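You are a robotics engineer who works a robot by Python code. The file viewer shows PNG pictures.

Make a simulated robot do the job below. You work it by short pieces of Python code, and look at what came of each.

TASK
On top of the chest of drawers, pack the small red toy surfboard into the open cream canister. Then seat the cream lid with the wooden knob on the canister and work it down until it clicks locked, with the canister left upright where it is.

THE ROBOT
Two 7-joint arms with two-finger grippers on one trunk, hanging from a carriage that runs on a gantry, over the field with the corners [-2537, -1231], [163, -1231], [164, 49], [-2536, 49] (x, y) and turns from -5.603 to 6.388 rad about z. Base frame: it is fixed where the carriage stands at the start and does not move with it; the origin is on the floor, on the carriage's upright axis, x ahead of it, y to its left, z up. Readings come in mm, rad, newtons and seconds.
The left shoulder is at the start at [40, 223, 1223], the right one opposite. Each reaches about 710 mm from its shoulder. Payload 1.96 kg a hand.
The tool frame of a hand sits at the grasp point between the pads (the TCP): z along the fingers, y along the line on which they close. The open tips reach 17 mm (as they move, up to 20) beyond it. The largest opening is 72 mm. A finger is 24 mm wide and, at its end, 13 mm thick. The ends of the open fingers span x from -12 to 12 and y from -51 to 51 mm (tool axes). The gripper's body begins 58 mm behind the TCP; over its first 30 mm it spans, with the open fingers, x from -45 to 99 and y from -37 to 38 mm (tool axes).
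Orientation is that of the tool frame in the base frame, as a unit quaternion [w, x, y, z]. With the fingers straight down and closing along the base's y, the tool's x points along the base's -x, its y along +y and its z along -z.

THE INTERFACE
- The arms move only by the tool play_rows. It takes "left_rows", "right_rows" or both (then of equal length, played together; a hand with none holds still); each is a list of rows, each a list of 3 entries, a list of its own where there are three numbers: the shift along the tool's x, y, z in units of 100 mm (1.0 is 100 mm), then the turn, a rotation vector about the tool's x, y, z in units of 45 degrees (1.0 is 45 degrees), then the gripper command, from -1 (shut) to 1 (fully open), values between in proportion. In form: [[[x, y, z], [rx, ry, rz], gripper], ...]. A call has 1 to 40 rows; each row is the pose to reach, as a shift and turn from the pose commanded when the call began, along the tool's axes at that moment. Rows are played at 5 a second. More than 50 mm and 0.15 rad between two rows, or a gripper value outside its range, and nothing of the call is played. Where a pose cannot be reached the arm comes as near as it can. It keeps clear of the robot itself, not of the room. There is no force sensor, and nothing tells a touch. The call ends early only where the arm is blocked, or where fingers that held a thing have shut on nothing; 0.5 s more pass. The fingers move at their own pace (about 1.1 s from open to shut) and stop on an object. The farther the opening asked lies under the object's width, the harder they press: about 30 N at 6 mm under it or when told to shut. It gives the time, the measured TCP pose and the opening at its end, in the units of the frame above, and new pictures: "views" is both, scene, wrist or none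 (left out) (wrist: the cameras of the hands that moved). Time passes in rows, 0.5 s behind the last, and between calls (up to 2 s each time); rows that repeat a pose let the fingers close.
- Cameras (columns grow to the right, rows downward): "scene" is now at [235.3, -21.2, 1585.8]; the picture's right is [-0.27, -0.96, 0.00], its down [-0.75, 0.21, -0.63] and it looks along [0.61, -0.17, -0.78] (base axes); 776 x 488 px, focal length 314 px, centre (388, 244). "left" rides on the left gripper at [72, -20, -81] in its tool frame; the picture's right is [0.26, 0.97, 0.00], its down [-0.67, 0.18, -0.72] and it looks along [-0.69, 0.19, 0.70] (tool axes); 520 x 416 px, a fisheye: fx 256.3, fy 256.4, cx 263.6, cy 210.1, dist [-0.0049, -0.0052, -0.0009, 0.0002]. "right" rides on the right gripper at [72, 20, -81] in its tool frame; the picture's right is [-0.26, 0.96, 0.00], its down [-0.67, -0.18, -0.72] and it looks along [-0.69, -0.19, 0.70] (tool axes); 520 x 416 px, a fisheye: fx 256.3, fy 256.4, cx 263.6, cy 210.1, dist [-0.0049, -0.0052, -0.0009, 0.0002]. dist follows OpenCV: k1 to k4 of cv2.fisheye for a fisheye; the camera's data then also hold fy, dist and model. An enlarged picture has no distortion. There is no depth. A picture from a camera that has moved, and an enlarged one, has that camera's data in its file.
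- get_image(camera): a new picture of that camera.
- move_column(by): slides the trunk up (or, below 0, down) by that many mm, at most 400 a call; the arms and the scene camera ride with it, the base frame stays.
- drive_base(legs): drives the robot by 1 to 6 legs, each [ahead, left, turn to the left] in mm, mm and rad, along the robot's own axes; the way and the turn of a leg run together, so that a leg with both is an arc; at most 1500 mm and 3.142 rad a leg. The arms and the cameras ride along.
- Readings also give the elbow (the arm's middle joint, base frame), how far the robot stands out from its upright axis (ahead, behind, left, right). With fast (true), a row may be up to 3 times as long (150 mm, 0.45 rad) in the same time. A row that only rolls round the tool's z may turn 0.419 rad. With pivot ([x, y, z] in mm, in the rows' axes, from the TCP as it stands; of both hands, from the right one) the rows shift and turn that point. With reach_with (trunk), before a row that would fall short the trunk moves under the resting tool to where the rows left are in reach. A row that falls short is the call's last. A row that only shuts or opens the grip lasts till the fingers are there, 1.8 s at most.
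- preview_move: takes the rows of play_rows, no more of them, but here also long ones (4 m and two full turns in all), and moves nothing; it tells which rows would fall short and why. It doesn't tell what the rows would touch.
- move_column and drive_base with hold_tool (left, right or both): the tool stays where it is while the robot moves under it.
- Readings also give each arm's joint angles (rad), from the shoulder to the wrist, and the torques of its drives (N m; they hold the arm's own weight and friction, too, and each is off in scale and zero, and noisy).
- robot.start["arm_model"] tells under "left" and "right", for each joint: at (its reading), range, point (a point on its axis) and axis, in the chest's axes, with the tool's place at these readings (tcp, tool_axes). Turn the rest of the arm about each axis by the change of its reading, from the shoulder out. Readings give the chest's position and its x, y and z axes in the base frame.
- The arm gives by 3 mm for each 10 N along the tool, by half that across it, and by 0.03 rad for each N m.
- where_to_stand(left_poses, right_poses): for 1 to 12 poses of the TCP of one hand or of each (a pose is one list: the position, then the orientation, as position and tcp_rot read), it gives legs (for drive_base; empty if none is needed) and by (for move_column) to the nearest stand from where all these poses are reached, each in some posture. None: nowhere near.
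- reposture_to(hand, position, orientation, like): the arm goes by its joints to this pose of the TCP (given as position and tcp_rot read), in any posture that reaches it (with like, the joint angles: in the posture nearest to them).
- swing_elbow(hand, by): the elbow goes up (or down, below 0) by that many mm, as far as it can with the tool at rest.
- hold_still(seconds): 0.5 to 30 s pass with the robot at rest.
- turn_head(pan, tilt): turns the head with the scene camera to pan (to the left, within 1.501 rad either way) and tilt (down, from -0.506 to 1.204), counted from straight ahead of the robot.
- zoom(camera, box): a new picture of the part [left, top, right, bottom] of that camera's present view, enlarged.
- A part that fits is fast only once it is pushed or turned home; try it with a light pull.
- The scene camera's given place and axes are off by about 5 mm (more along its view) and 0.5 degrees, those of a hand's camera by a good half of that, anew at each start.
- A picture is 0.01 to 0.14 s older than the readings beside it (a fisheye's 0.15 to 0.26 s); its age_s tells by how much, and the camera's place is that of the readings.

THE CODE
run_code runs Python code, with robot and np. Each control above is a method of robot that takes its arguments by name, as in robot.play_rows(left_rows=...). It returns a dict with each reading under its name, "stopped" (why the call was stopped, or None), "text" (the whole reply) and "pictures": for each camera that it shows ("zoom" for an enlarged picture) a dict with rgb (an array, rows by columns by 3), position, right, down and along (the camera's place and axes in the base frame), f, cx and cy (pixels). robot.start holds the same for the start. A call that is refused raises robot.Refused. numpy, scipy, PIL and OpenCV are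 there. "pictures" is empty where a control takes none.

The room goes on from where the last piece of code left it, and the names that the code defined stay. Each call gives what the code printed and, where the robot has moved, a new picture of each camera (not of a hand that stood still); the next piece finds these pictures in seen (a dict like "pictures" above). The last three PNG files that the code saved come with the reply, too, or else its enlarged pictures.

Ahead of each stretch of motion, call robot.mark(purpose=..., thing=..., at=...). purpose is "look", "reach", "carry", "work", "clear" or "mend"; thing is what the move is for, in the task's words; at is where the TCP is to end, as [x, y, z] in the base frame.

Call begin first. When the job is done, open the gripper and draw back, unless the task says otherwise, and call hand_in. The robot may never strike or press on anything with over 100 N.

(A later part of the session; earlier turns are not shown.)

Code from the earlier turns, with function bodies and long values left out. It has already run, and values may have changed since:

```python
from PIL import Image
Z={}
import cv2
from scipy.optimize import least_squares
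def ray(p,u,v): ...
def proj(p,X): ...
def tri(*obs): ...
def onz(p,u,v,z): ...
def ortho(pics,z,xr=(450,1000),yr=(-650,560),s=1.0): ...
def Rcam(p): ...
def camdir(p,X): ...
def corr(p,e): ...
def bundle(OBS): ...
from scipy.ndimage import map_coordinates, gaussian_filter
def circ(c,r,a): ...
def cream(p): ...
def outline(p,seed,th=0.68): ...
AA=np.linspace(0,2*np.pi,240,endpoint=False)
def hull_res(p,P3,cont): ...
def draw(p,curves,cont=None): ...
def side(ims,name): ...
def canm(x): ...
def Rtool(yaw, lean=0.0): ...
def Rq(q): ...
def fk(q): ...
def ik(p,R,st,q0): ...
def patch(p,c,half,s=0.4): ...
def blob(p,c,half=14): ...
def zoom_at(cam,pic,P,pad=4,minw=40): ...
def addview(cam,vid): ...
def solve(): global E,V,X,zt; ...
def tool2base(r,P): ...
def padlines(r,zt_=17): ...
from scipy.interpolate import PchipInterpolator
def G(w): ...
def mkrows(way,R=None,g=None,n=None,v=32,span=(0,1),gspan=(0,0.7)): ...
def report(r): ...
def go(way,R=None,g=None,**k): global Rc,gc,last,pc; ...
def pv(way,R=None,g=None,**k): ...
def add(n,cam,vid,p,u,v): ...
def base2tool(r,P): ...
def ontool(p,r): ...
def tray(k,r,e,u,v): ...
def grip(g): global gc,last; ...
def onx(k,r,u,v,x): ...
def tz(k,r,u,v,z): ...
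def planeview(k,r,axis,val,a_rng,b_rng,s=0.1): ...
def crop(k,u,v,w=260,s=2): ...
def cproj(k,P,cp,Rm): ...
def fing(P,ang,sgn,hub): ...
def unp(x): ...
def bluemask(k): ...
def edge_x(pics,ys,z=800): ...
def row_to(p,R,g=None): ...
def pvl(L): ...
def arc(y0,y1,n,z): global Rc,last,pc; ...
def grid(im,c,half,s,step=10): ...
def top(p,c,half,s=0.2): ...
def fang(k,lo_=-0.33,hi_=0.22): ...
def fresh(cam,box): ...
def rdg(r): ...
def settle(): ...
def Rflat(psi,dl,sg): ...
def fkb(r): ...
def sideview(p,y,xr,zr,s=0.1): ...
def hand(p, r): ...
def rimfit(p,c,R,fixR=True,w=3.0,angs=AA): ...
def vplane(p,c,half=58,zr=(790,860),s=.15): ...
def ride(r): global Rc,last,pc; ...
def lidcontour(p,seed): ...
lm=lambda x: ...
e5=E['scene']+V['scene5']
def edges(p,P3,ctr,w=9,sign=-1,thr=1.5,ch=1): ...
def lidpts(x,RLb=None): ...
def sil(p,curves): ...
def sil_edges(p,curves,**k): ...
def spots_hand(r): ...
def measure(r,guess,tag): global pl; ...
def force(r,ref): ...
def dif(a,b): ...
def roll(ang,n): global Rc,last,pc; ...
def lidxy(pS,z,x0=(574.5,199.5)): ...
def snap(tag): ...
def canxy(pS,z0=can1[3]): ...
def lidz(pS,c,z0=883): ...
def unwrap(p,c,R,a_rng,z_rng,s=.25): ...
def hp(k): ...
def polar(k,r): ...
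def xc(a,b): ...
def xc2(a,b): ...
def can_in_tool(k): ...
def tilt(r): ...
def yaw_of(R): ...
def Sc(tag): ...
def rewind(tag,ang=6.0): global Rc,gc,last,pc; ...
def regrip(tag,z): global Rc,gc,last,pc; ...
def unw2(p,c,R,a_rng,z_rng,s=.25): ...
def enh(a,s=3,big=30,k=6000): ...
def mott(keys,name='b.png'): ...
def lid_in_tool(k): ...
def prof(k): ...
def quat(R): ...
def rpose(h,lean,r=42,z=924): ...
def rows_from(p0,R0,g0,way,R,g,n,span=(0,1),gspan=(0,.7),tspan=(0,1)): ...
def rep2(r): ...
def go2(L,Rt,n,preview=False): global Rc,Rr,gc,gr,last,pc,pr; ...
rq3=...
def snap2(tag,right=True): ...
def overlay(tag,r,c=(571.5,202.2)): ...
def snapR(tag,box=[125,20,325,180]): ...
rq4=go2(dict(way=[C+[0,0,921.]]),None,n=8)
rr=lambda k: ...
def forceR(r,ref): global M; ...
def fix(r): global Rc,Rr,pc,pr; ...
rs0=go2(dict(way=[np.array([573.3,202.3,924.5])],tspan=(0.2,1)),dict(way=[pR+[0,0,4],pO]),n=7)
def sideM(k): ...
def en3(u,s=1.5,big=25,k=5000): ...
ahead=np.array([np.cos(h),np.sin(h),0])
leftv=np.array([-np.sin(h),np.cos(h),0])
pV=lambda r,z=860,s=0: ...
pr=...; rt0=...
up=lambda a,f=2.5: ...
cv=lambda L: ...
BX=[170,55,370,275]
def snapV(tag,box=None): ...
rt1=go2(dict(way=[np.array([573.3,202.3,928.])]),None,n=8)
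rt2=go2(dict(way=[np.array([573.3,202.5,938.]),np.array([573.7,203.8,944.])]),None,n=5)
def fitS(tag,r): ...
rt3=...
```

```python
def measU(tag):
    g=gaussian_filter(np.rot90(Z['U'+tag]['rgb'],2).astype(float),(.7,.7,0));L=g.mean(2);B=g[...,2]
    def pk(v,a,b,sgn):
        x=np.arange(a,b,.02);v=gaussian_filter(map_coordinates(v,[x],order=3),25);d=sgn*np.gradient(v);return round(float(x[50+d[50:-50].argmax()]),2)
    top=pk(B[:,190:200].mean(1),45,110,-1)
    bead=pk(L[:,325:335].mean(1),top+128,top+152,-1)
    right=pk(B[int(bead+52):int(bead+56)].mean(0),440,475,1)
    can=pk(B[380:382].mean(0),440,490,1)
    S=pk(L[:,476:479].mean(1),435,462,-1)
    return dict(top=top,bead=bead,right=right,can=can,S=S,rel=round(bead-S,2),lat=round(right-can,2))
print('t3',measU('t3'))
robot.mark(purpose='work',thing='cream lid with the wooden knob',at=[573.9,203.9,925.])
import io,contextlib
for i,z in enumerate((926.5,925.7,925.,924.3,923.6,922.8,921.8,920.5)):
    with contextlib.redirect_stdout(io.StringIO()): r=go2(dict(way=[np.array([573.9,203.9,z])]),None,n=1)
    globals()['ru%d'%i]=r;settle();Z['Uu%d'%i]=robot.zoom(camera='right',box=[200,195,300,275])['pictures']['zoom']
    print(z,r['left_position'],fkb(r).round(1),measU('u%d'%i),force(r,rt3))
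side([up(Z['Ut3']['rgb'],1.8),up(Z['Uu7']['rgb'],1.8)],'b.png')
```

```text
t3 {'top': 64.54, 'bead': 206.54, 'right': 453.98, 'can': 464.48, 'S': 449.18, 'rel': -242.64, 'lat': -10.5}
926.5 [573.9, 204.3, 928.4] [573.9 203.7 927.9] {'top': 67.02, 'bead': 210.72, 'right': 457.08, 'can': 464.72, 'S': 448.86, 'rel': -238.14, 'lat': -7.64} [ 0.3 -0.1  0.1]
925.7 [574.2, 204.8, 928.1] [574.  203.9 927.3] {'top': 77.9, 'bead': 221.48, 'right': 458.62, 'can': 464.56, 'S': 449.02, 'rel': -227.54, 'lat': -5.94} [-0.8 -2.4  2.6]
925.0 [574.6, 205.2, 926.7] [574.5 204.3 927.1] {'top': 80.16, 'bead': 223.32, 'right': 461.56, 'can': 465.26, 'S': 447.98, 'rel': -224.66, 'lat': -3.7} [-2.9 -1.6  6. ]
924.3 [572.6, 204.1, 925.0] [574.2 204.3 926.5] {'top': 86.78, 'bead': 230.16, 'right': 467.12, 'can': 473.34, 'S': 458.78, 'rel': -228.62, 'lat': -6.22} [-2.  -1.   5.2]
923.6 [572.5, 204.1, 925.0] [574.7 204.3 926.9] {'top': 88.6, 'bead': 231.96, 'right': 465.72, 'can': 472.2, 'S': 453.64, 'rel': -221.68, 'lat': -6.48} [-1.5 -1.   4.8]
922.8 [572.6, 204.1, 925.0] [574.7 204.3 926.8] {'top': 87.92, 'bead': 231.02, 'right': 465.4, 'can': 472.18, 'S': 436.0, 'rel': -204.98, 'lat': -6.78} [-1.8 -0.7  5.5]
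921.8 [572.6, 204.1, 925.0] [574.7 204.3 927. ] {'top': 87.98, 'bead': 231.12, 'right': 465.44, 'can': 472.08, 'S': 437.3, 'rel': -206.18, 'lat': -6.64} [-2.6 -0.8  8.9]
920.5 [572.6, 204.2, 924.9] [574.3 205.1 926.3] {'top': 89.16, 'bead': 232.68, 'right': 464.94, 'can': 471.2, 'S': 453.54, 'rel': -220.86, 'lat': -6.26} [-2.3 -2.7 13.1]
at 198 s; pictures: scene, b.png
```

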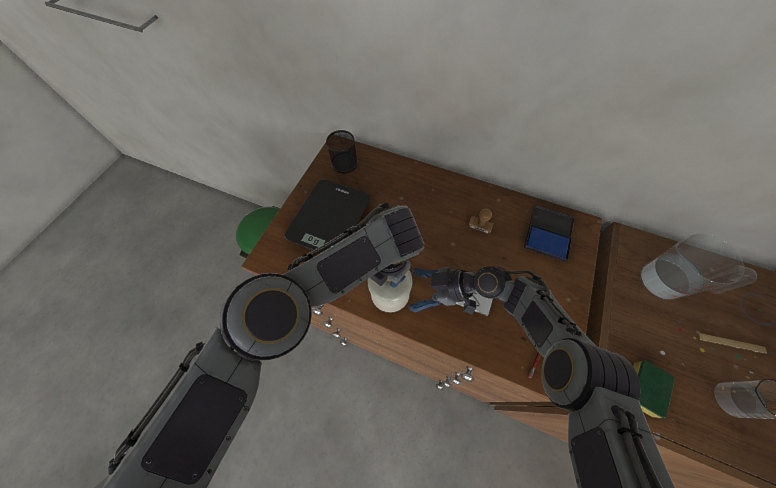

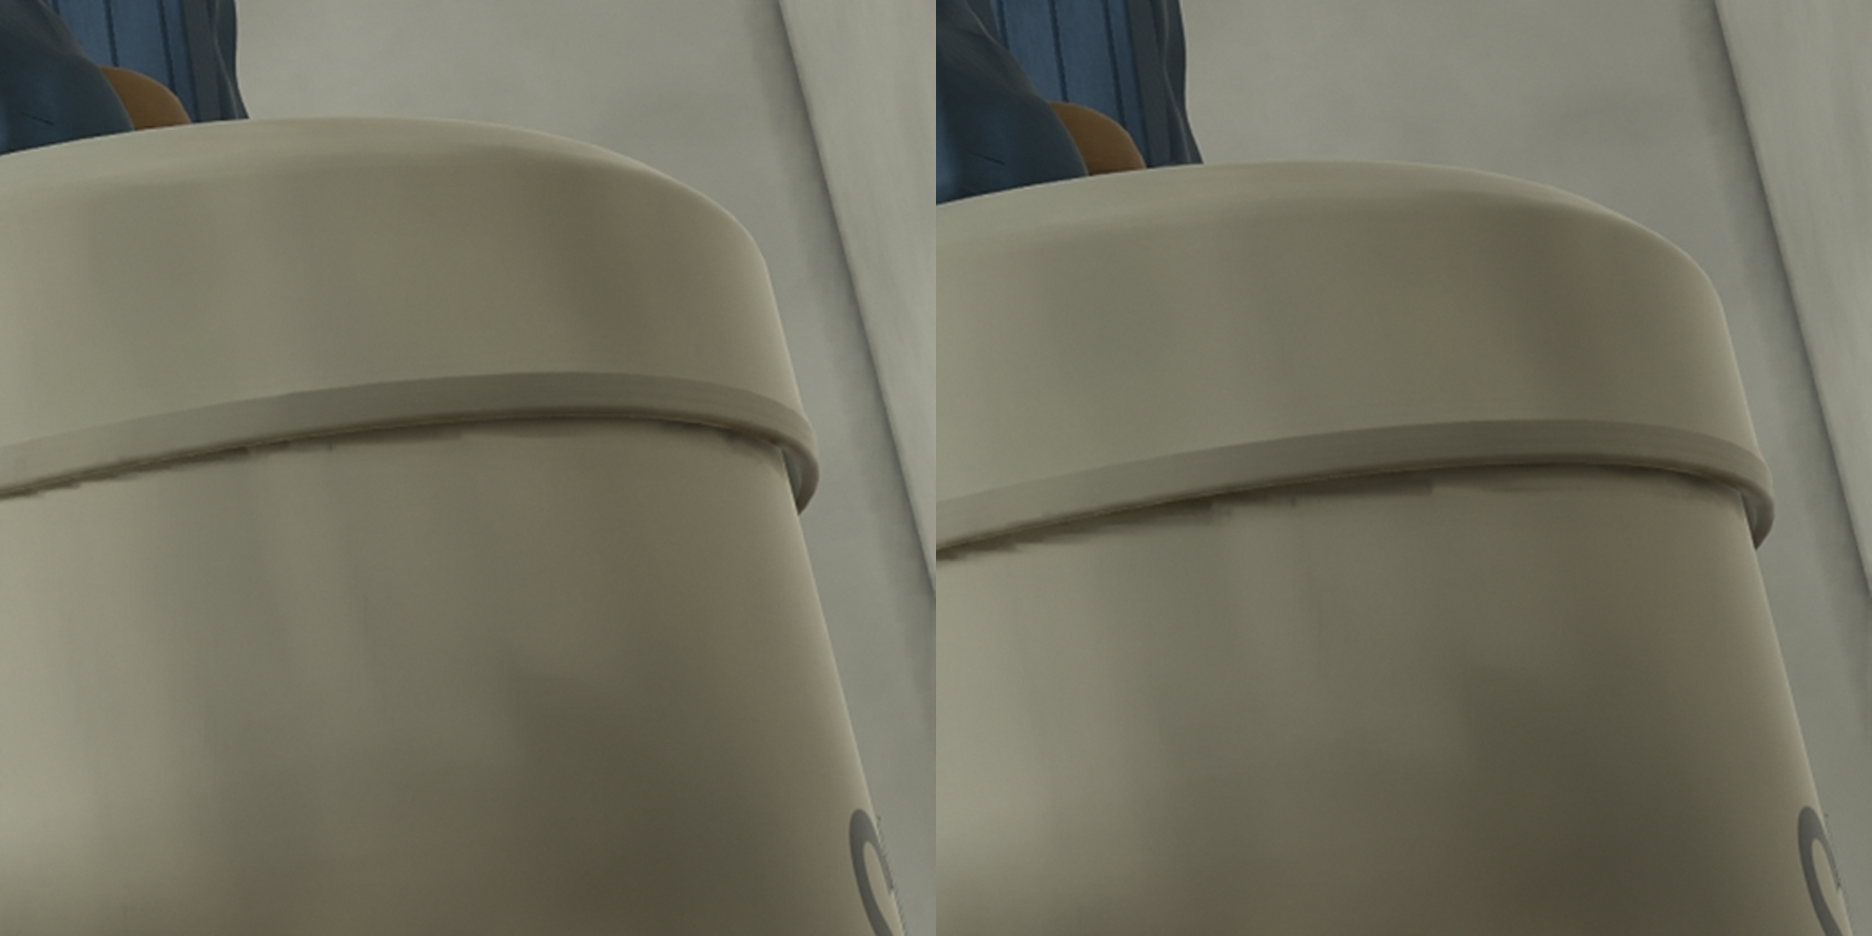

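```python
snapV('u7');snap2('u7');print(fitS('u7',ru7))
def canV(tag,c0):
    # canister axis and base height from its side and base silhouettes, in the camera pose of t2
    p=dict(Z['V'+tag]);p.update({k:Z['Vt2'][k] for k in('position','right','down','along')})
    g=gaussian_filter(np.rot90(p['rgb'],2).astype(float),(.7,.7,0));pts=[]
    def pk(v,a,b):
        x=np.arange(a,b,.05);v=np.stack([gaussian_filter(map_coordinates(v[:,i],[x],order=3),10) for i in range(3)],1);d=np.linalg.norm(np.gradient(v,axis=0),axis=1);return x[10+d[10:-10].argmax()]
    for v in range(295,420,5): u=110+(v-295)*.178;pts.append((pk(g[v],u-7,u+9),v))
    for v in list(range(110,150,5))+list(range(275,345,5)): u=384+(v-110)*.243;pts.append((pk(g[v],u-7,u+9),v))
    for u in range(160,330,10): pts.append((u,pk(g[:,u],430,468)))
    pts=519-np.array(pts)
    s=least_squares(lambda x:hull_res(p,np.vstack(canm([x[0],x[1],48.05,x[2],x[2]+95])),pts)-.5,c0,loss='cauchy',f_scale=.5);return s.x,np.median(np.abs(s.fun))
def edgeU(tag,guess,sgn,w=6):
    g=gaussian_filter(np.rot90(Z['U'+tag]['rgb'],2).astype(float).mean(2),(.7,1.5));pts=[];gx=np.array(guess,float)/1.8
    f=PchipInterpolator(gx[:,0],gx[:,1])
    for u in range(int(gx[0,0])+2,int(gx[-1,0]),6):
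        x=np.arange(f(u)-w,f(u)+w,.05);v=gaussian_filter(map_coordinates(g[:,u],[x],order=3),8);d=sgn*np.gradient(v);pts.append((u,x[10+d[10:-10].argmax()]))
    return 519-np.array(pts)
pU=Z['Ut2']
c2,e2=canV('t2',[574,203,801]);c3,e3=canV('t3',c2);c7,e7=canV('u7',c2);print(c2,e2,c3,e3,c7,e7)
zfit=lambda c,R,e:(lambda s:(round(s.x[0],2),round(np.median(np.abs(s.fun)),2)))(least_squares(lambda x:hull_res(pU,circ([c[0],c[1],x[0]],R,AA),e)-.5,[890.],loss='cauchy'))
er=edgeU('t2',[(0,308),(160,273),(300,257),(440,253),(600,262),(700,290)],1);print('rim',zfit(c2,48.05,er))
eb=edgeU('t2',[(0,253),(160,222),(300,208),(440,206),(600,219),(700,255)],-1);print('t2 lid bottom',zfit(c2,49,eb))
et=edgeU('t2',[(0,207),(160,177),(300,163),(440,160),(600,174),(700,205)],-1);print('t2 bead top',zfit(c2,50.,et))
et7=edgeU('u7',[(0,508),(160,467),(300,441),(440,425),(600,420),(700,428),(800,453)],-1);print('u7 bead top',zfit(c7,50.,et7))
Image.fromarray(np.vstack([np.hstack([up(Z['U'+k]['rgb'],.9) for k in ks]) for ks in (('u0','u1','u2','u3'),('u4','u5','u6','u7'))])).save('a.png')
side([up(Z['Vt3']['rgb'],1.8),up(Z['Vu7']['rgb'],1.8)],'b.png')
for i in range(8): r=globals()['ru%d'%i];print(r['right_position'],r['chest position'],r['chest axes'][2],r['right_joint angles'],r['left_joint angles'],r['left_tcp_rot'])
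```

```text
(array([575.42, 204.61]), array([574.95, 204.49]), array([-0.47, -0.12]))
[574.226  199.2368 801.5998] 0.1390969940744533 [574.3512 199.5047 801.6869] 0.12297356719292374 [575.1695 199.7613 801.7013] 0.16347028638022287
rim (np.float64(895.12), np.float64(0.14))
t2 lid bottom (np.float64(897.71), np.float64(0.22))
t2 bead top (np.float64(942.37), np.float64(30.16))
u7 bead top (np.float64(883.87), np.float64(0.19))
[590.6, 137.8, 861.6] [134.3, 38.5, 1220.0] [0.0, 0.0, 1.0] [1.306, 0.084, 0.272, 0.654, -0.89, -0.579, -1.171] [1.632, -0.166, 1.009, 0.782, 1.185, -0.438, 2.03] [0.001, 0.99, -0.143, 0.002]
[590.6, 137.7, 861.7] [134.3, 38.4, 1220.1] [0.0, 0.0001, 1.0] [1.306, 0.084, 0.274, 0.654, -0.89, -0.579, -1.171] [1.63, -0.166, 1.007, 0.778, 1.183, -0.442, 2.026] [0.002, 0.99, -0.144, 0.002]
[590.3, 137.8, 861.5] [134.0, 38.5, 1220.1] [0.0002, 0.0001, 1.0] [1.304, 0.084, 0.274, 0.654, -0.888, -0.579, -1.171] [1.628, -0.173, 1.0, 0.764, 1.183, -0.45, 2.023] [0.001, 0.99, -0.143, 0.001]
[590.4, 137.9, 861.5] [134.2, 38.6, 1220.1] [0.0001, 0.0, 1.0] [1.304, 0.084, 0.274, 0.654, -0.89, -0.579, -1.171] [1.627, -0.169, 1.004, 0.77, 1.182, -0.445, 2.025] [0.002, 0.99, -0.143, 0.002]
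[590.5, 138.0, 861.5] [134.2, 38.6, 1220.1] [0.0001, -0.0001, 1.0] [1.304, 0.084, 0.274, 0.654, -0.888, -0.579, -1.173] [1.628, -0.169, 1.005, 0.771, 1.182, -0.442, 2.026] [0.002, 0.99, -0.143, 0.002]
[590.5, 138.0, 861.5] [134.2, 38.6, 1220.0] [0.0001, -0.0001, 1.0] [1.304, 0.084, 0.274, 0.654, -0.888, -0.579, -1.171] [1.628, -0.169, 1.005, 0.771, 1.182, -0.442, 2.026] [0.002, 0.99, -0.143, 0.002]
[590.5, 138.0, 861.5] [134.2, 38.6, 1220.1] [0.0001, -0.0001, 1.0] [1.304, 0.084, 0.274, 0.654, -0.89, -0.579, -1.171] [1.628, -0.169, 1.005, 0.771, 1.182, -0.442, 2.026] [0.002, 0.99, -0.143, 0.002]
[590.7, 137.9, 861.6] [134.4, 38.6, 1220.2] [-0.0001, 0.0, 1.0] [1.304, 0.084, 0.274, 0.654, -0.888, -0.579, -1.173] [1.627, -0.166, 1.005, 0.775, 1.182, -0.44, 2.026] [0.002, 0.99, -0.143, 0.002]
at 198 s; pictures: a.png, b.png
```

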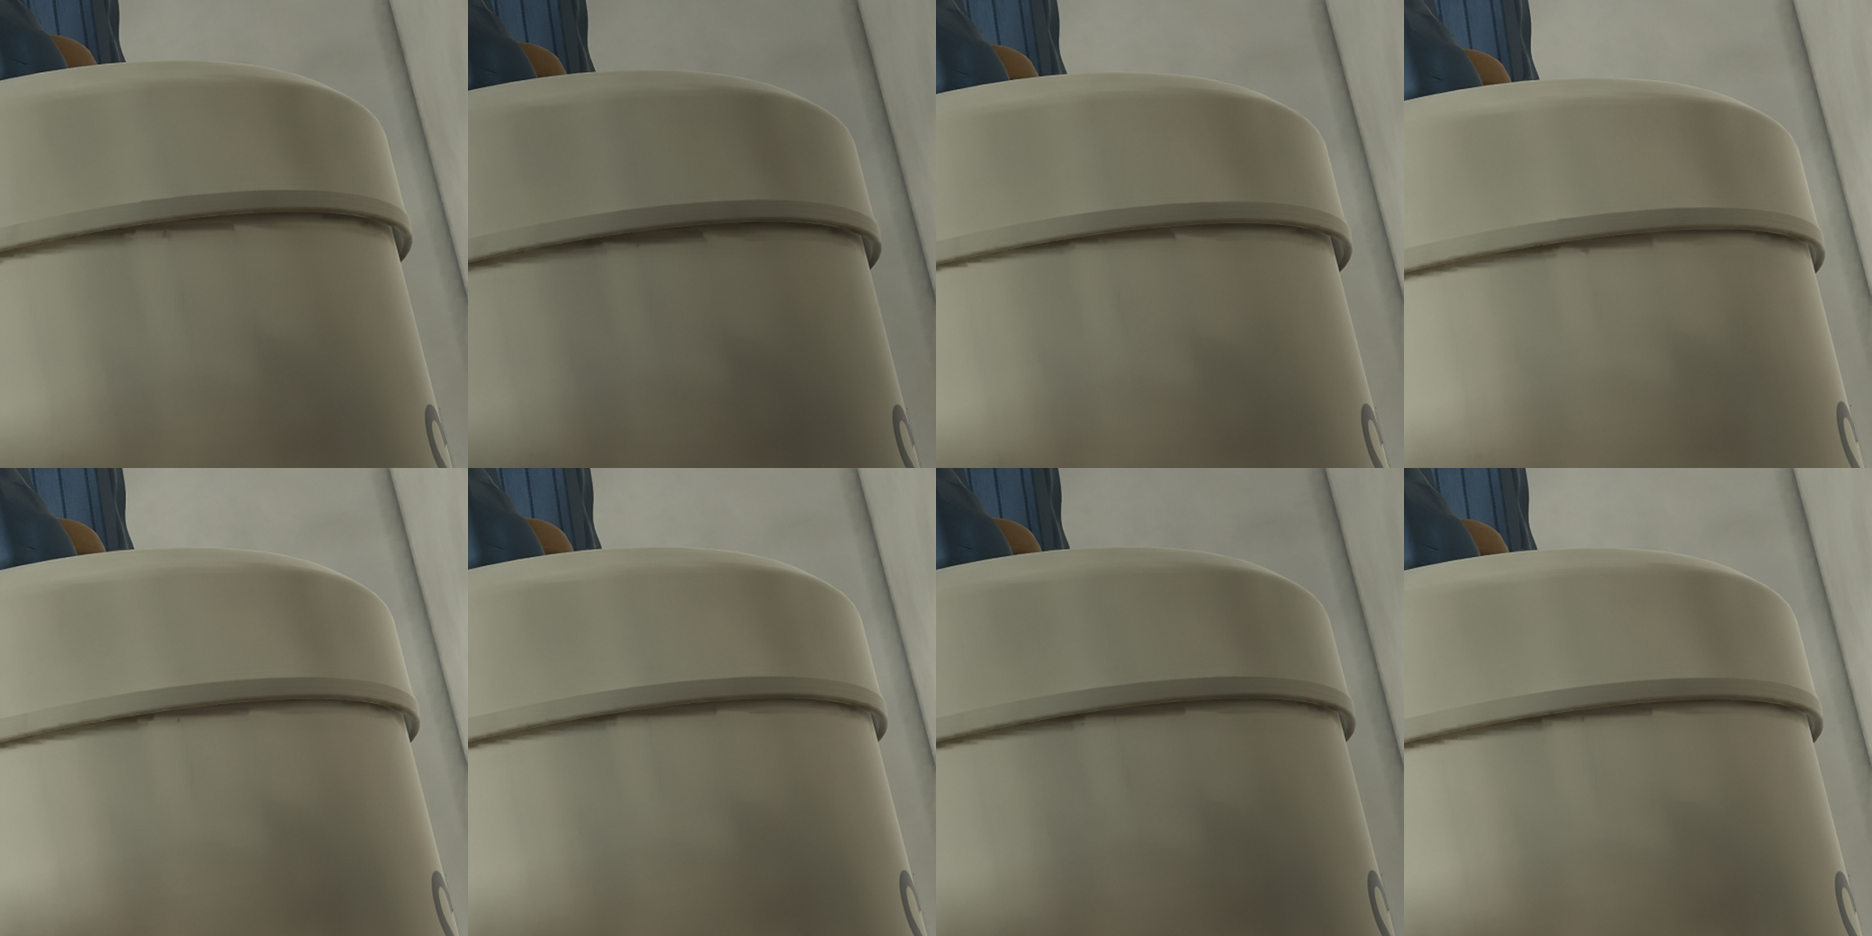

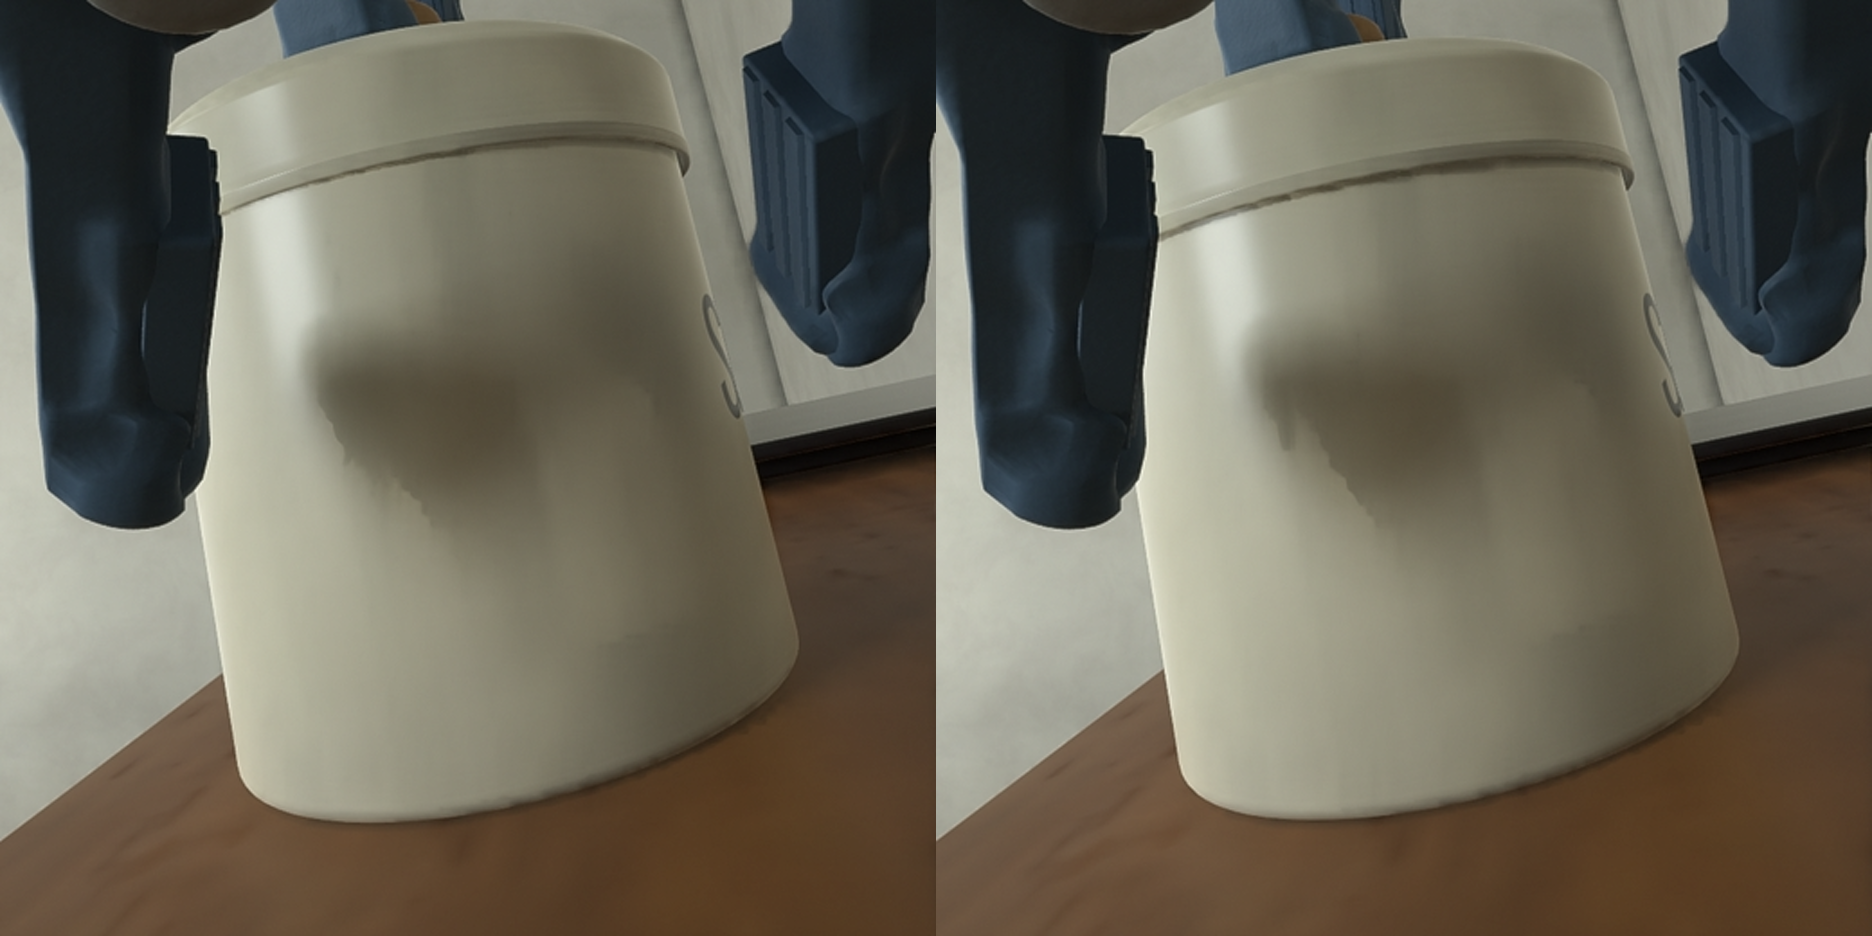

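```python
p=corr(Z['Su7'],e5);im=cv2.resize(Z['Su7']['rgb'],None,fx=2,fy=2);r=ru7
Rm=Rq(r['right_tcp_rot']);t2b=lambda P:np.array(r['right_position'])+np.array(P,float)@Rm.T
for sg in(1,-1):
    uv=proj(p,t2b([[-12,sg*38,17],[12,sg*38,17],[12,sg*51,12],[-12,sg*51,12]]))*2;cv2.polylines(im,[uv.round().astype(np.int32)],True,(255,255,0),1)
for u,v in proj(p,circ([575.4,204.6,860],48,AA))*2: cv2.circle(im,(int(u),int(v)),1,(255,0,0),-1)
Image.fromarray(im).save('a.png')
print((np.array([575.4,204.6,861.6])-r['right_position'])@np.array([ahead,leftv]).T)
for k in ['t3','u0','u1','u2','u3','u4','u5','u6','u7']:
    m=measU(k);print(k,m['top'],m['bead'],m['right'],m['can'], 'lateral corrected',round(m['right']-m['can']-0.2*(m['bead']-232),2))
```

```text
[ 3.0453 68.3645]
t3 64.54 206.54 453.98 464.48 lateral corrected -5.41
u0 67.02 210.72 457.08 464.72 lateral corrected -3.38
u1 77.9 221.48 458.62 464.56 lateral corrected -3.84
u2 80.16 223.32 461.56 465.26 lateral corrected -1.96
u3 86.78 230.16 467.12 473.34 lateral corrected -5.85
u4 88.6 231.96 465.72 472.2 lateral corrected -6.47
u5 87.92 231.02 465.4 472.18 lateral corrected -6.58
u6 87.98 231.12 465.44 472.08 lateral corrected -6.46
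u7 89.04 232.7 464.88 471.18 lateral corrected -6.44
at 198 s; pictures: a.png
```

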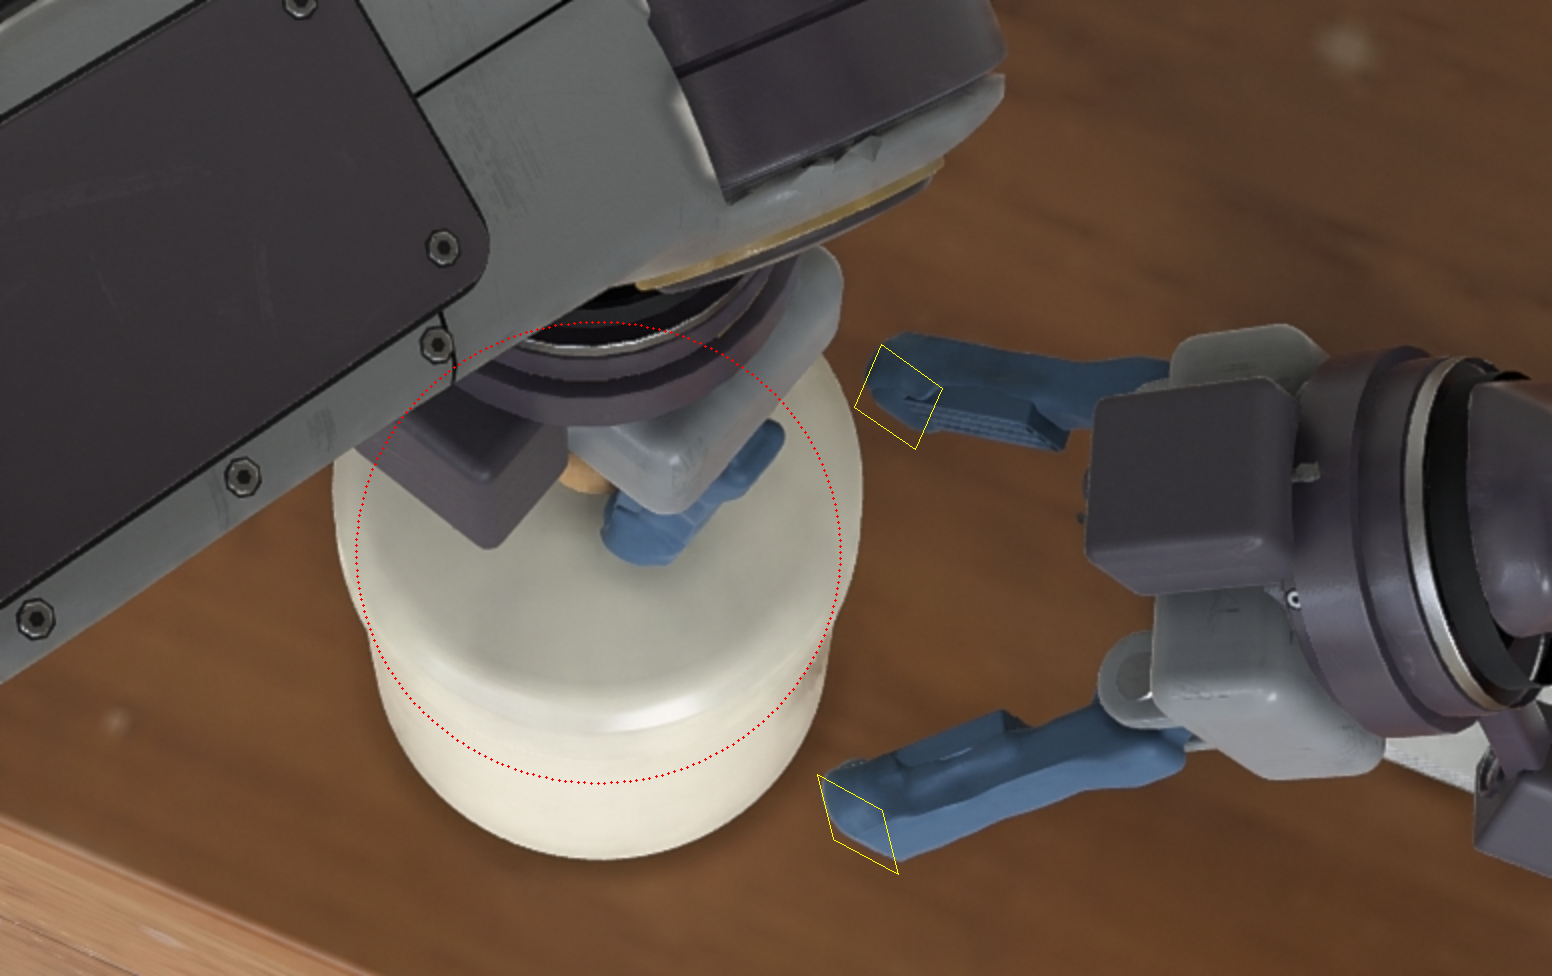

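```python
pW0=pr+ahead*1.0
robot.mark(purpose='reach',thing='cream canister',at=list(map(float,pW0+leftv*21)))
rv0=go2(None,dict(way=[pW0+leftv*21]),n=5)
settle();settle();snap2('v0');snapV('v0',[130,40,420,330]);print(fitS('v0',rv0),force(rv0,rt3),forceR(rv0,ru7)[0])
Image.fromarray(cv2.resize(Z['Sv0']['rgb'],None,fx=2,fy=2)).save('a.png');Image.fromarray(up(Z['Vv0']['rgb'],1.8)).save('b.png')
```

```text
t 199.3 stopped None pos [572.7, 204.3, 924.9] cmd [573.9 203.9 920.5] err [-1.2  0.4  4.4] rot err [-0.0045 -0.0034  0.0011] w 16.8
  q [1.628, -0.166, 1.007, 0.777, 1.182, -0.44, 2.026] tau [10.09, 1.43, 0.68, -1.68, -0.25, 0.87, 0.02] chest [134.5, 38.5, 1220.1]
 R pos [586.9, 159.3, 863.4] cmd [587.1 158.2 862. ] err [-0.2  1.1  1.4] rot err [-0.0005 -0.002   0.0007] w 71.5
  q [1.295, 0.037, 0.291, 0.628, -0.853, -0.574, -1.159] tau [10.49, -1.02, 1.85, -2.21, -1.64, 0.3, 0.01]
(array([575.32, 204.78]), array([574.17, 204.4 ]), array([-1.15, -0.38])) [-2.1 -2.7 13.2] [ 0.3 -0.3 -0.6]
at 199 s; pictures: scene, right, a.png, b.png
```

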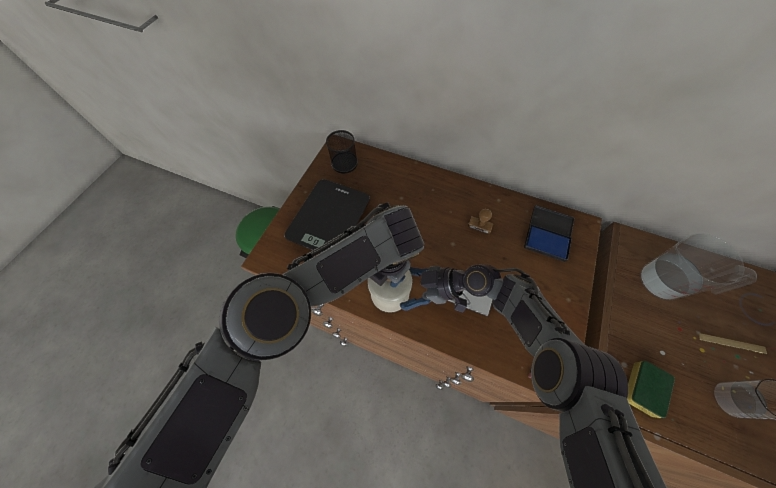

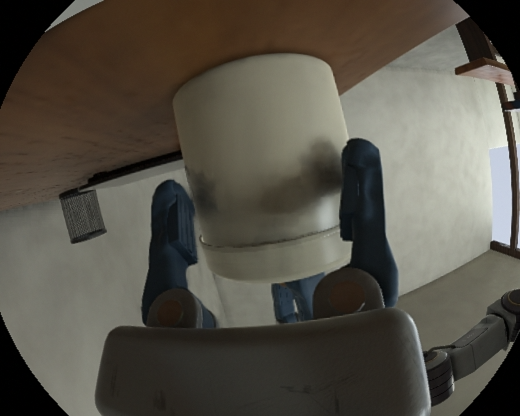

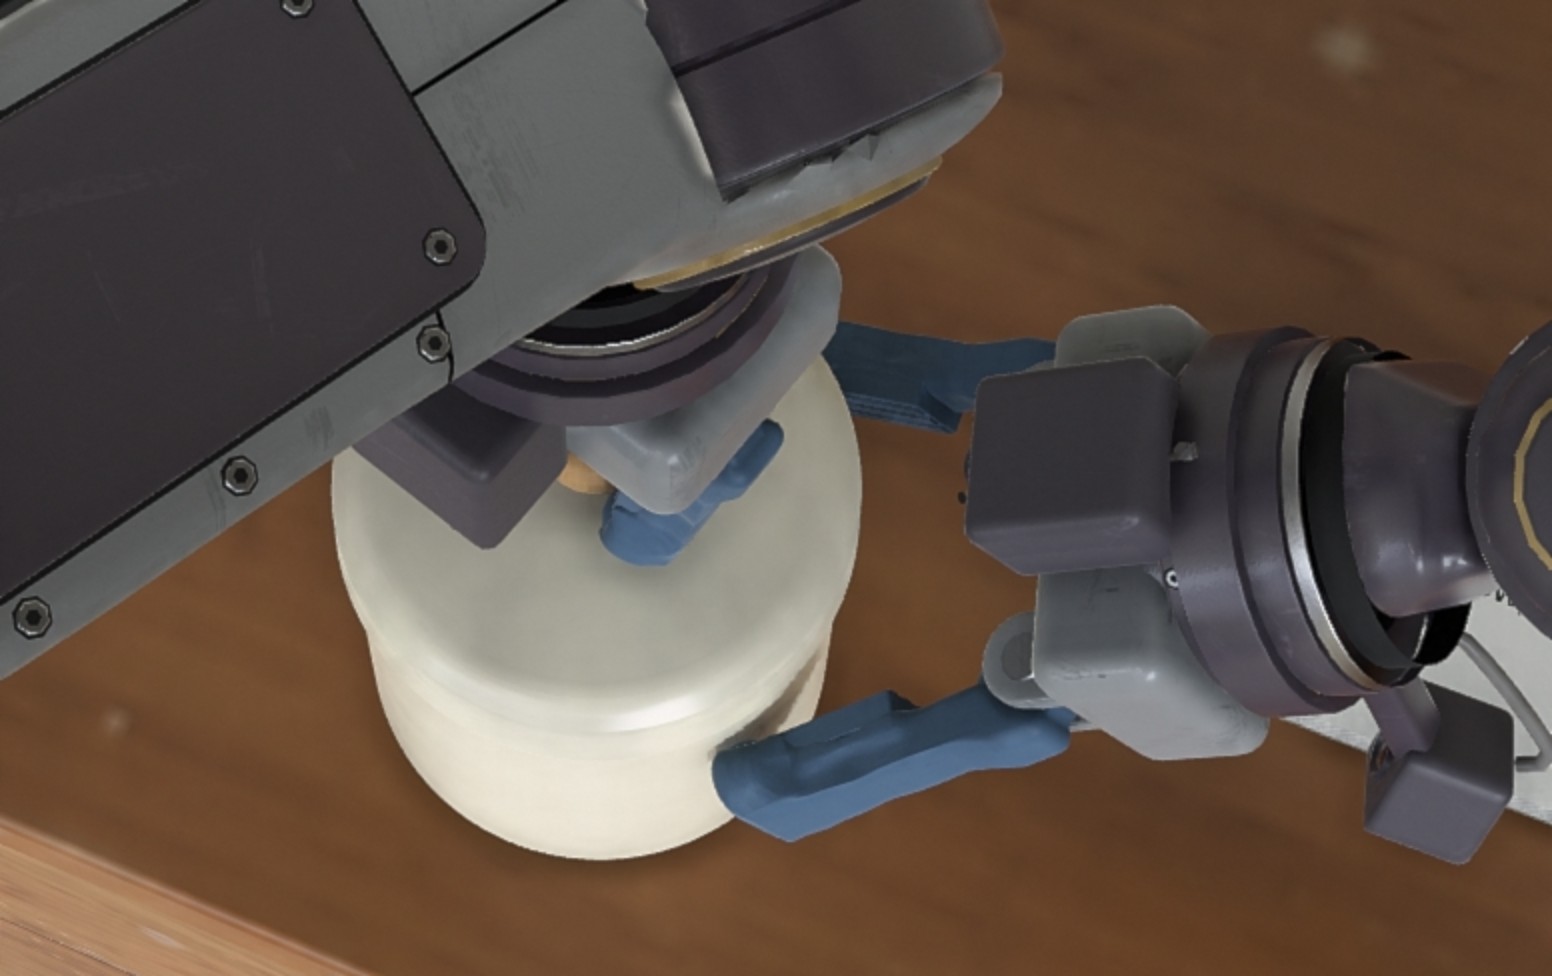

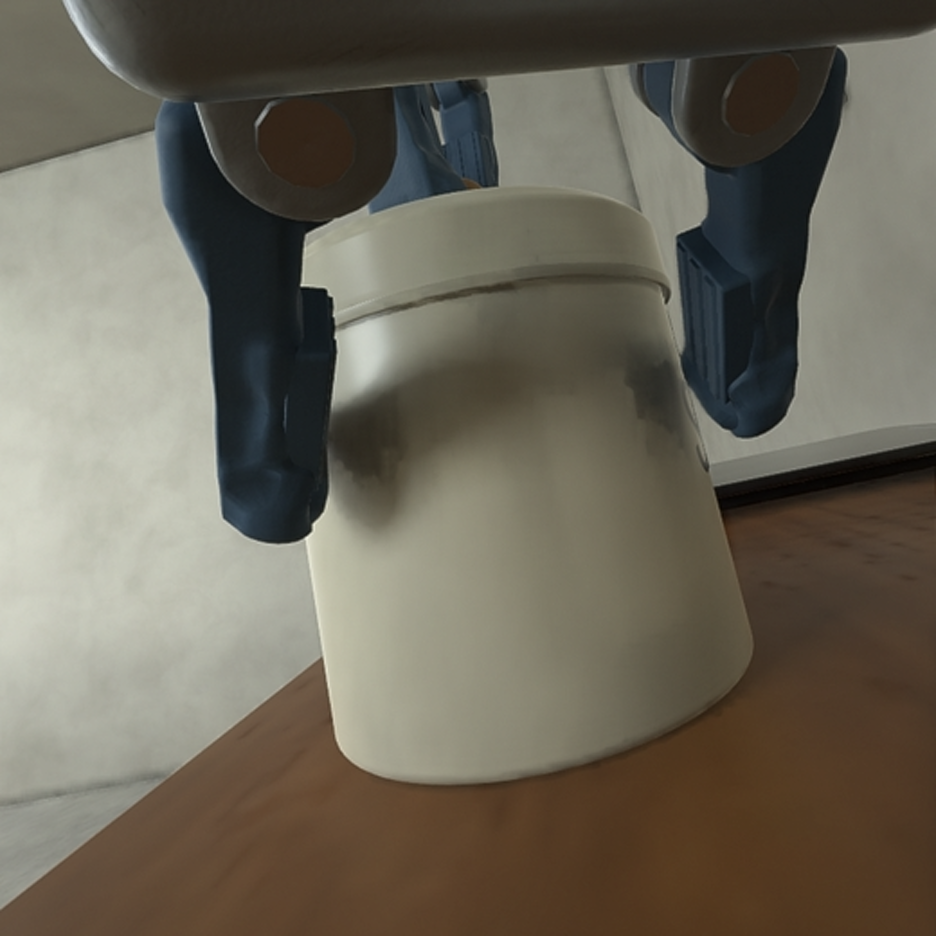

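```python
robot.mark(purpose='work',thing='cream canister',at=list(map(float,pW0+leftv*24.5)))
rv1=go2(None,dict(way=[pW0+leftv*24.5]),n=2)
def snapW(tag):
    snap2(tag);Z['V'+tag]=robot.zoom(camera='right',box=[130,40,420,330])['pictures']['zoom'];Z['U'+tag]=robot.zoom(camera='right',box=[165,150,305,290])['pictures']['zoom']
settle();settle();snapW('v1');print(fitS('v1',rv1),force(rv1,rt3),forceR(rv1,rv0)[0])
side([up(Z['Vv1']['rgb'],1.8),up(Z['Uv1']['rgb'],1.8)],'b.png');side([Z['Sv1']['rgb'],Z['Lv1']['rgb']],'a.png')
```

```text
t 200.0 stopped None pos [572.7, 204.3, 924.9] cmd [573.9 203.9 920.5] err [-1.2  0.4  4.4] rot err [-0.0045 -0.0034  0.0011] w 16.8
  q [1.628, -0.164, 1.007, 0.777, 1.182, -0.44, 2.026] tau [10.36, 1.36, 1.04, -1.63, -0.44, 0.75, 0.06] chest [134.6, 38.3, 1220.1]
 R pos [586.6, 161.8, 863.4] cmd [586.2 161.5 862. ] err [0.4 0.3 1.4] rot err [ 0.0001 -0.0012 -0.0004] w 71.7
  q [1.293, 0.031, 0.293, 0.625, -0.846, -0.572, -1.157] tau [10.34, -2.02, 2.1, -2.06, -2.03, 0.24, 0.01]
(array([575.42, 204.73]), array([574.36, 204.36]), array([-1.06, -0.36])) [-2.3 -2.1 12.5] [ 1.1 -1.3 -0.3]
at 200 s; pictures: scene, b.png, a.png
```

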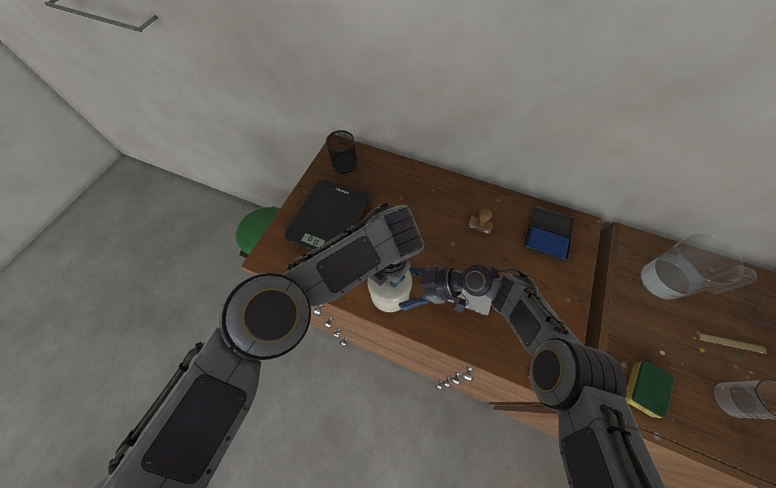

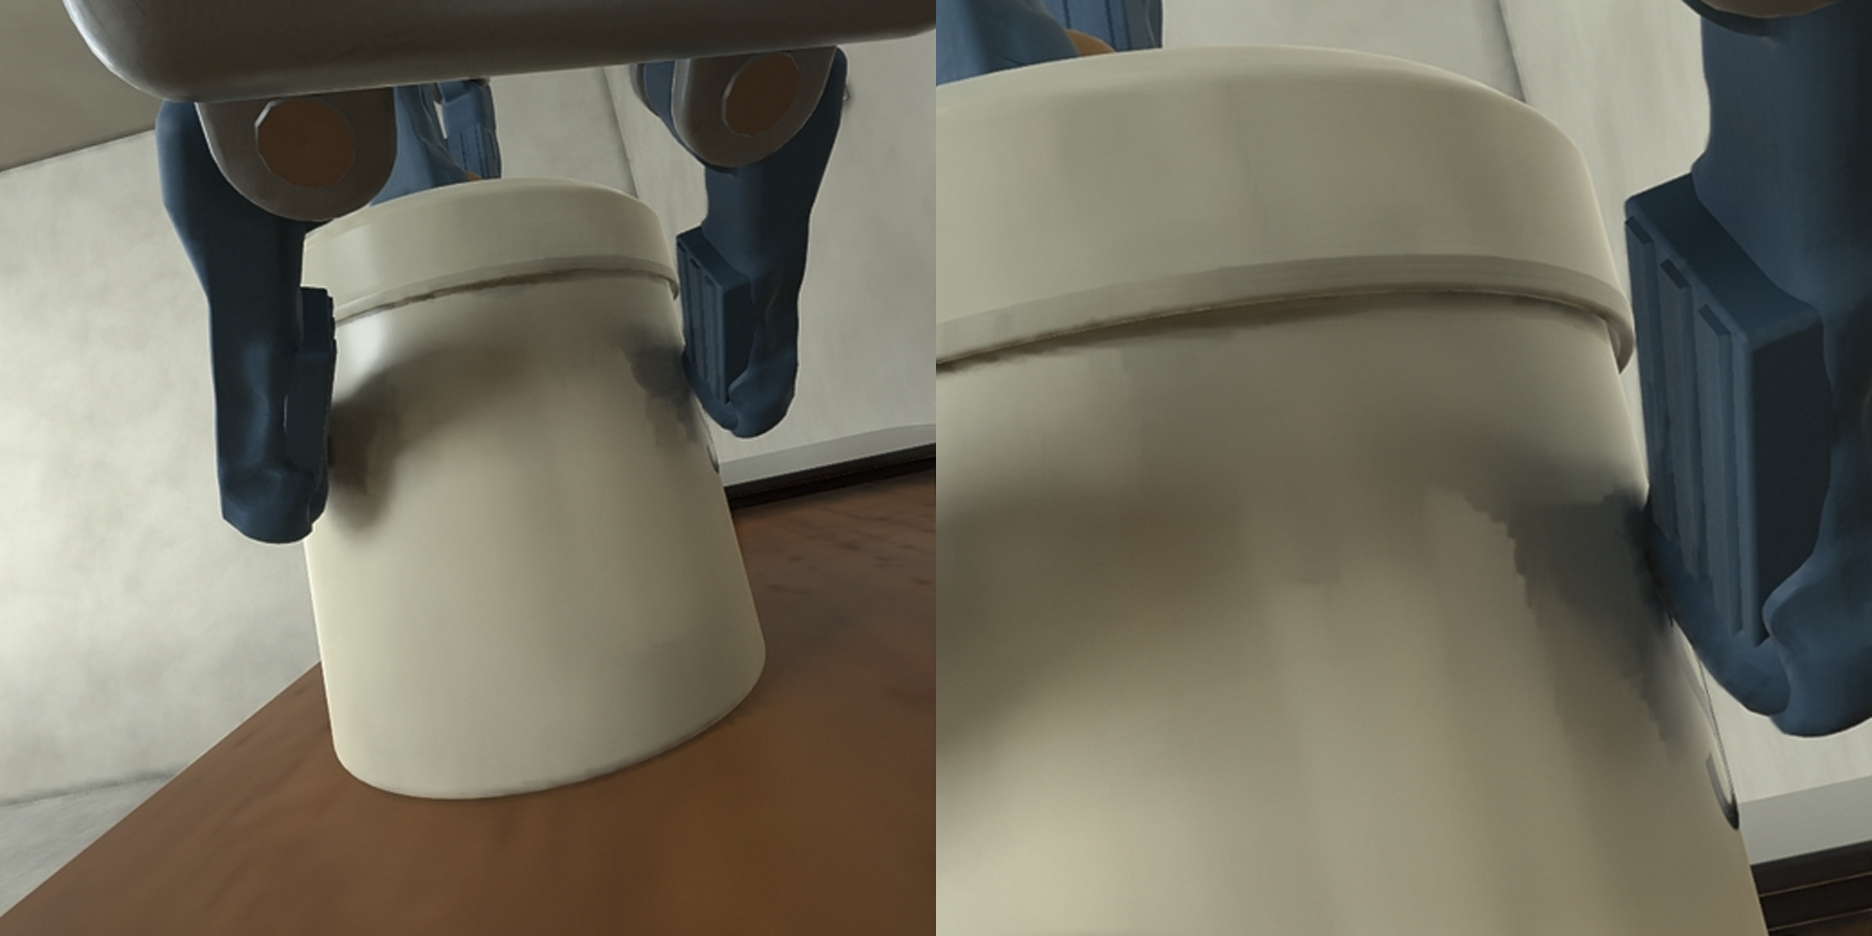

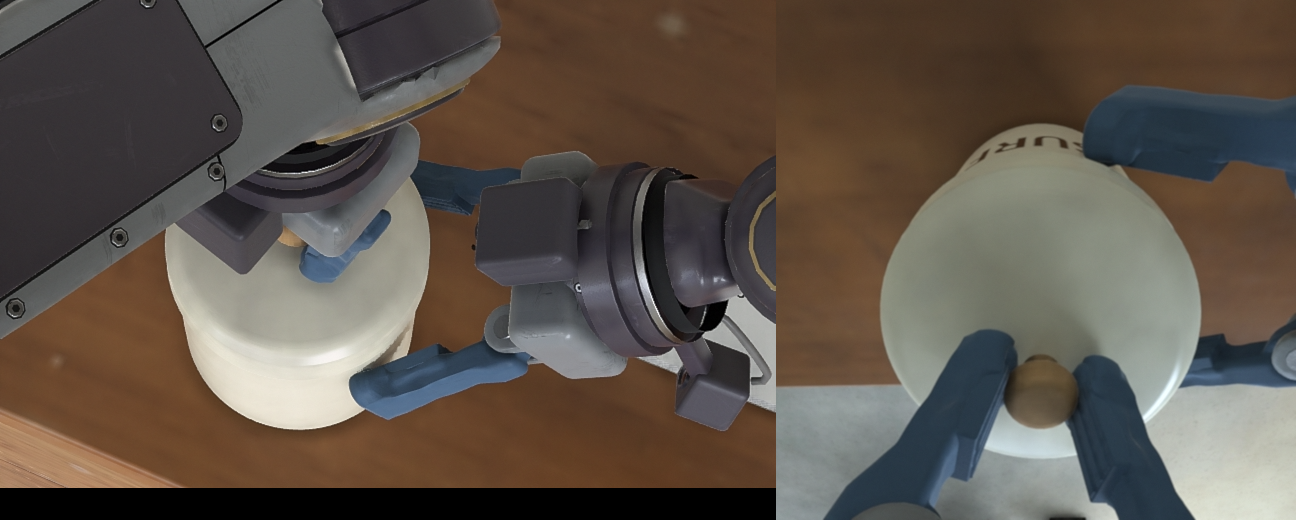

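```python
rv2=go2(None,dict(way=[pW0+leftv*26.5]),n=1)
robot.mark(purpose='work',thing='cream lid with the wooden knob',at=[573.9,203.9,925.])
rv3=roll(np.radians(60),7);rep2(rv3)
settle();settle();snapW('v3');print(fitS('v3',rv3),force(rv3,rt3),forceR(rv2,rv0)[0],forceR(rv3,rv0)[0])
def blot(k):
    a=Z['L'+k]['rgb'].astype(float)[150:470,100:430]+1
    c=gaussian_filter(np.log(a[...,2]/a[...,0]),2.5);c=c-cv2.medianBlur(np.clip(c*400+128,0,255).astype(np.uint8),81)/400.+128/400.
    return np.dstack([np.clip(128+c*5000,0,255).astype(np.uint8)]*3)
side([up(Z['Uv1']['rgb'],1.8),up(Z['Uv3']['rgb'],1.8)],'b.png');side([Z['Sv3']['rgb'],Z['Lv3']['rgb'],blot('v1'),blot('v3')],'a.png')
```

```text
t 200.3 stopped None pos [572.7, 204.3, 924.9] cmd [573.9 203.9 920.5] err [-1.2  0.4  4.4] rot err [-0.0045 -0.0034  0.0011] w 16.8
  q [1.628, -0.164, 1.007, 0.777, 1.182, -0.44, 2.025] tau [10.04, 0.64, 1.11, -1.9, -0.61, 0.45, 0.0] chest [134.6, 38.1, 1220.1]
 R pos [586.6, 162.1, 863.4] cmd [585.6 163.5 862. ] err [ 1.  -1.4  1.4] rot err [-0.0015 -0.0034  0.0002] w 71.9
  q [1.293, 0.03, 0.295, 0.623, -0.845, -0.574, -1.157] tau [10.02, -3.33, 3.16, -2.31, -2.31, 0.42, 0.05]
t 202.2 stopped None pos [576.4, 205.3, 926.7] cmd [573.9 203.9 920.5] err [2.5 1.4 6.2] rot err [ 0.0003 -0.0028  0.0182] w 16.8
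  q [1.735, -0.187, 0.749, 0.927, 0.916, -0.611, 1.237] tau [10.59, -0.64, 1.73, -1.43, -0.8, 0.2, -0.23] chest [133.9, 38.2, 1219.8]
t 202.2 stopped None pos [576.4, 205.3, 926.7] cmd [573.9 203.9 920.5] err [2.5 1.4 6.2] rot err [ 0.0003 -0.0028  0.0182] w 16.8
  q [1.735, -0.187, 0.749, 0.927, 0.916, -0.611, 1.237] tau [10.59, -0.64, 1.73, -1.43, -0.8, 0.2, -0.23] chest [133.9, 38.2, 1219.8]
 R pos [587.6, 163.5, 863.8] cmd [585.6 163.5 862. ] err [2.  0.  1.8] rot err [ 0.0017 -0.0035 -0.0049] w 71.9
  q [1.295, 0.028, 0.293, 0.625, -0.843, -0.567, -1.155] tau [9.69, -3.96, 2.69, -1.42, -2.77, 0.07, -0.05]
(array([577.2 , 206.29]), array([575.88, 205.85]), array([-1.32, -0.44])) [-2.6  0.8 11.7] [ 0.8 -5.   0.7] [ 3.9 -3.5 -0.8]
at 202 s; pictures: scene, left, b.png, a.png
```

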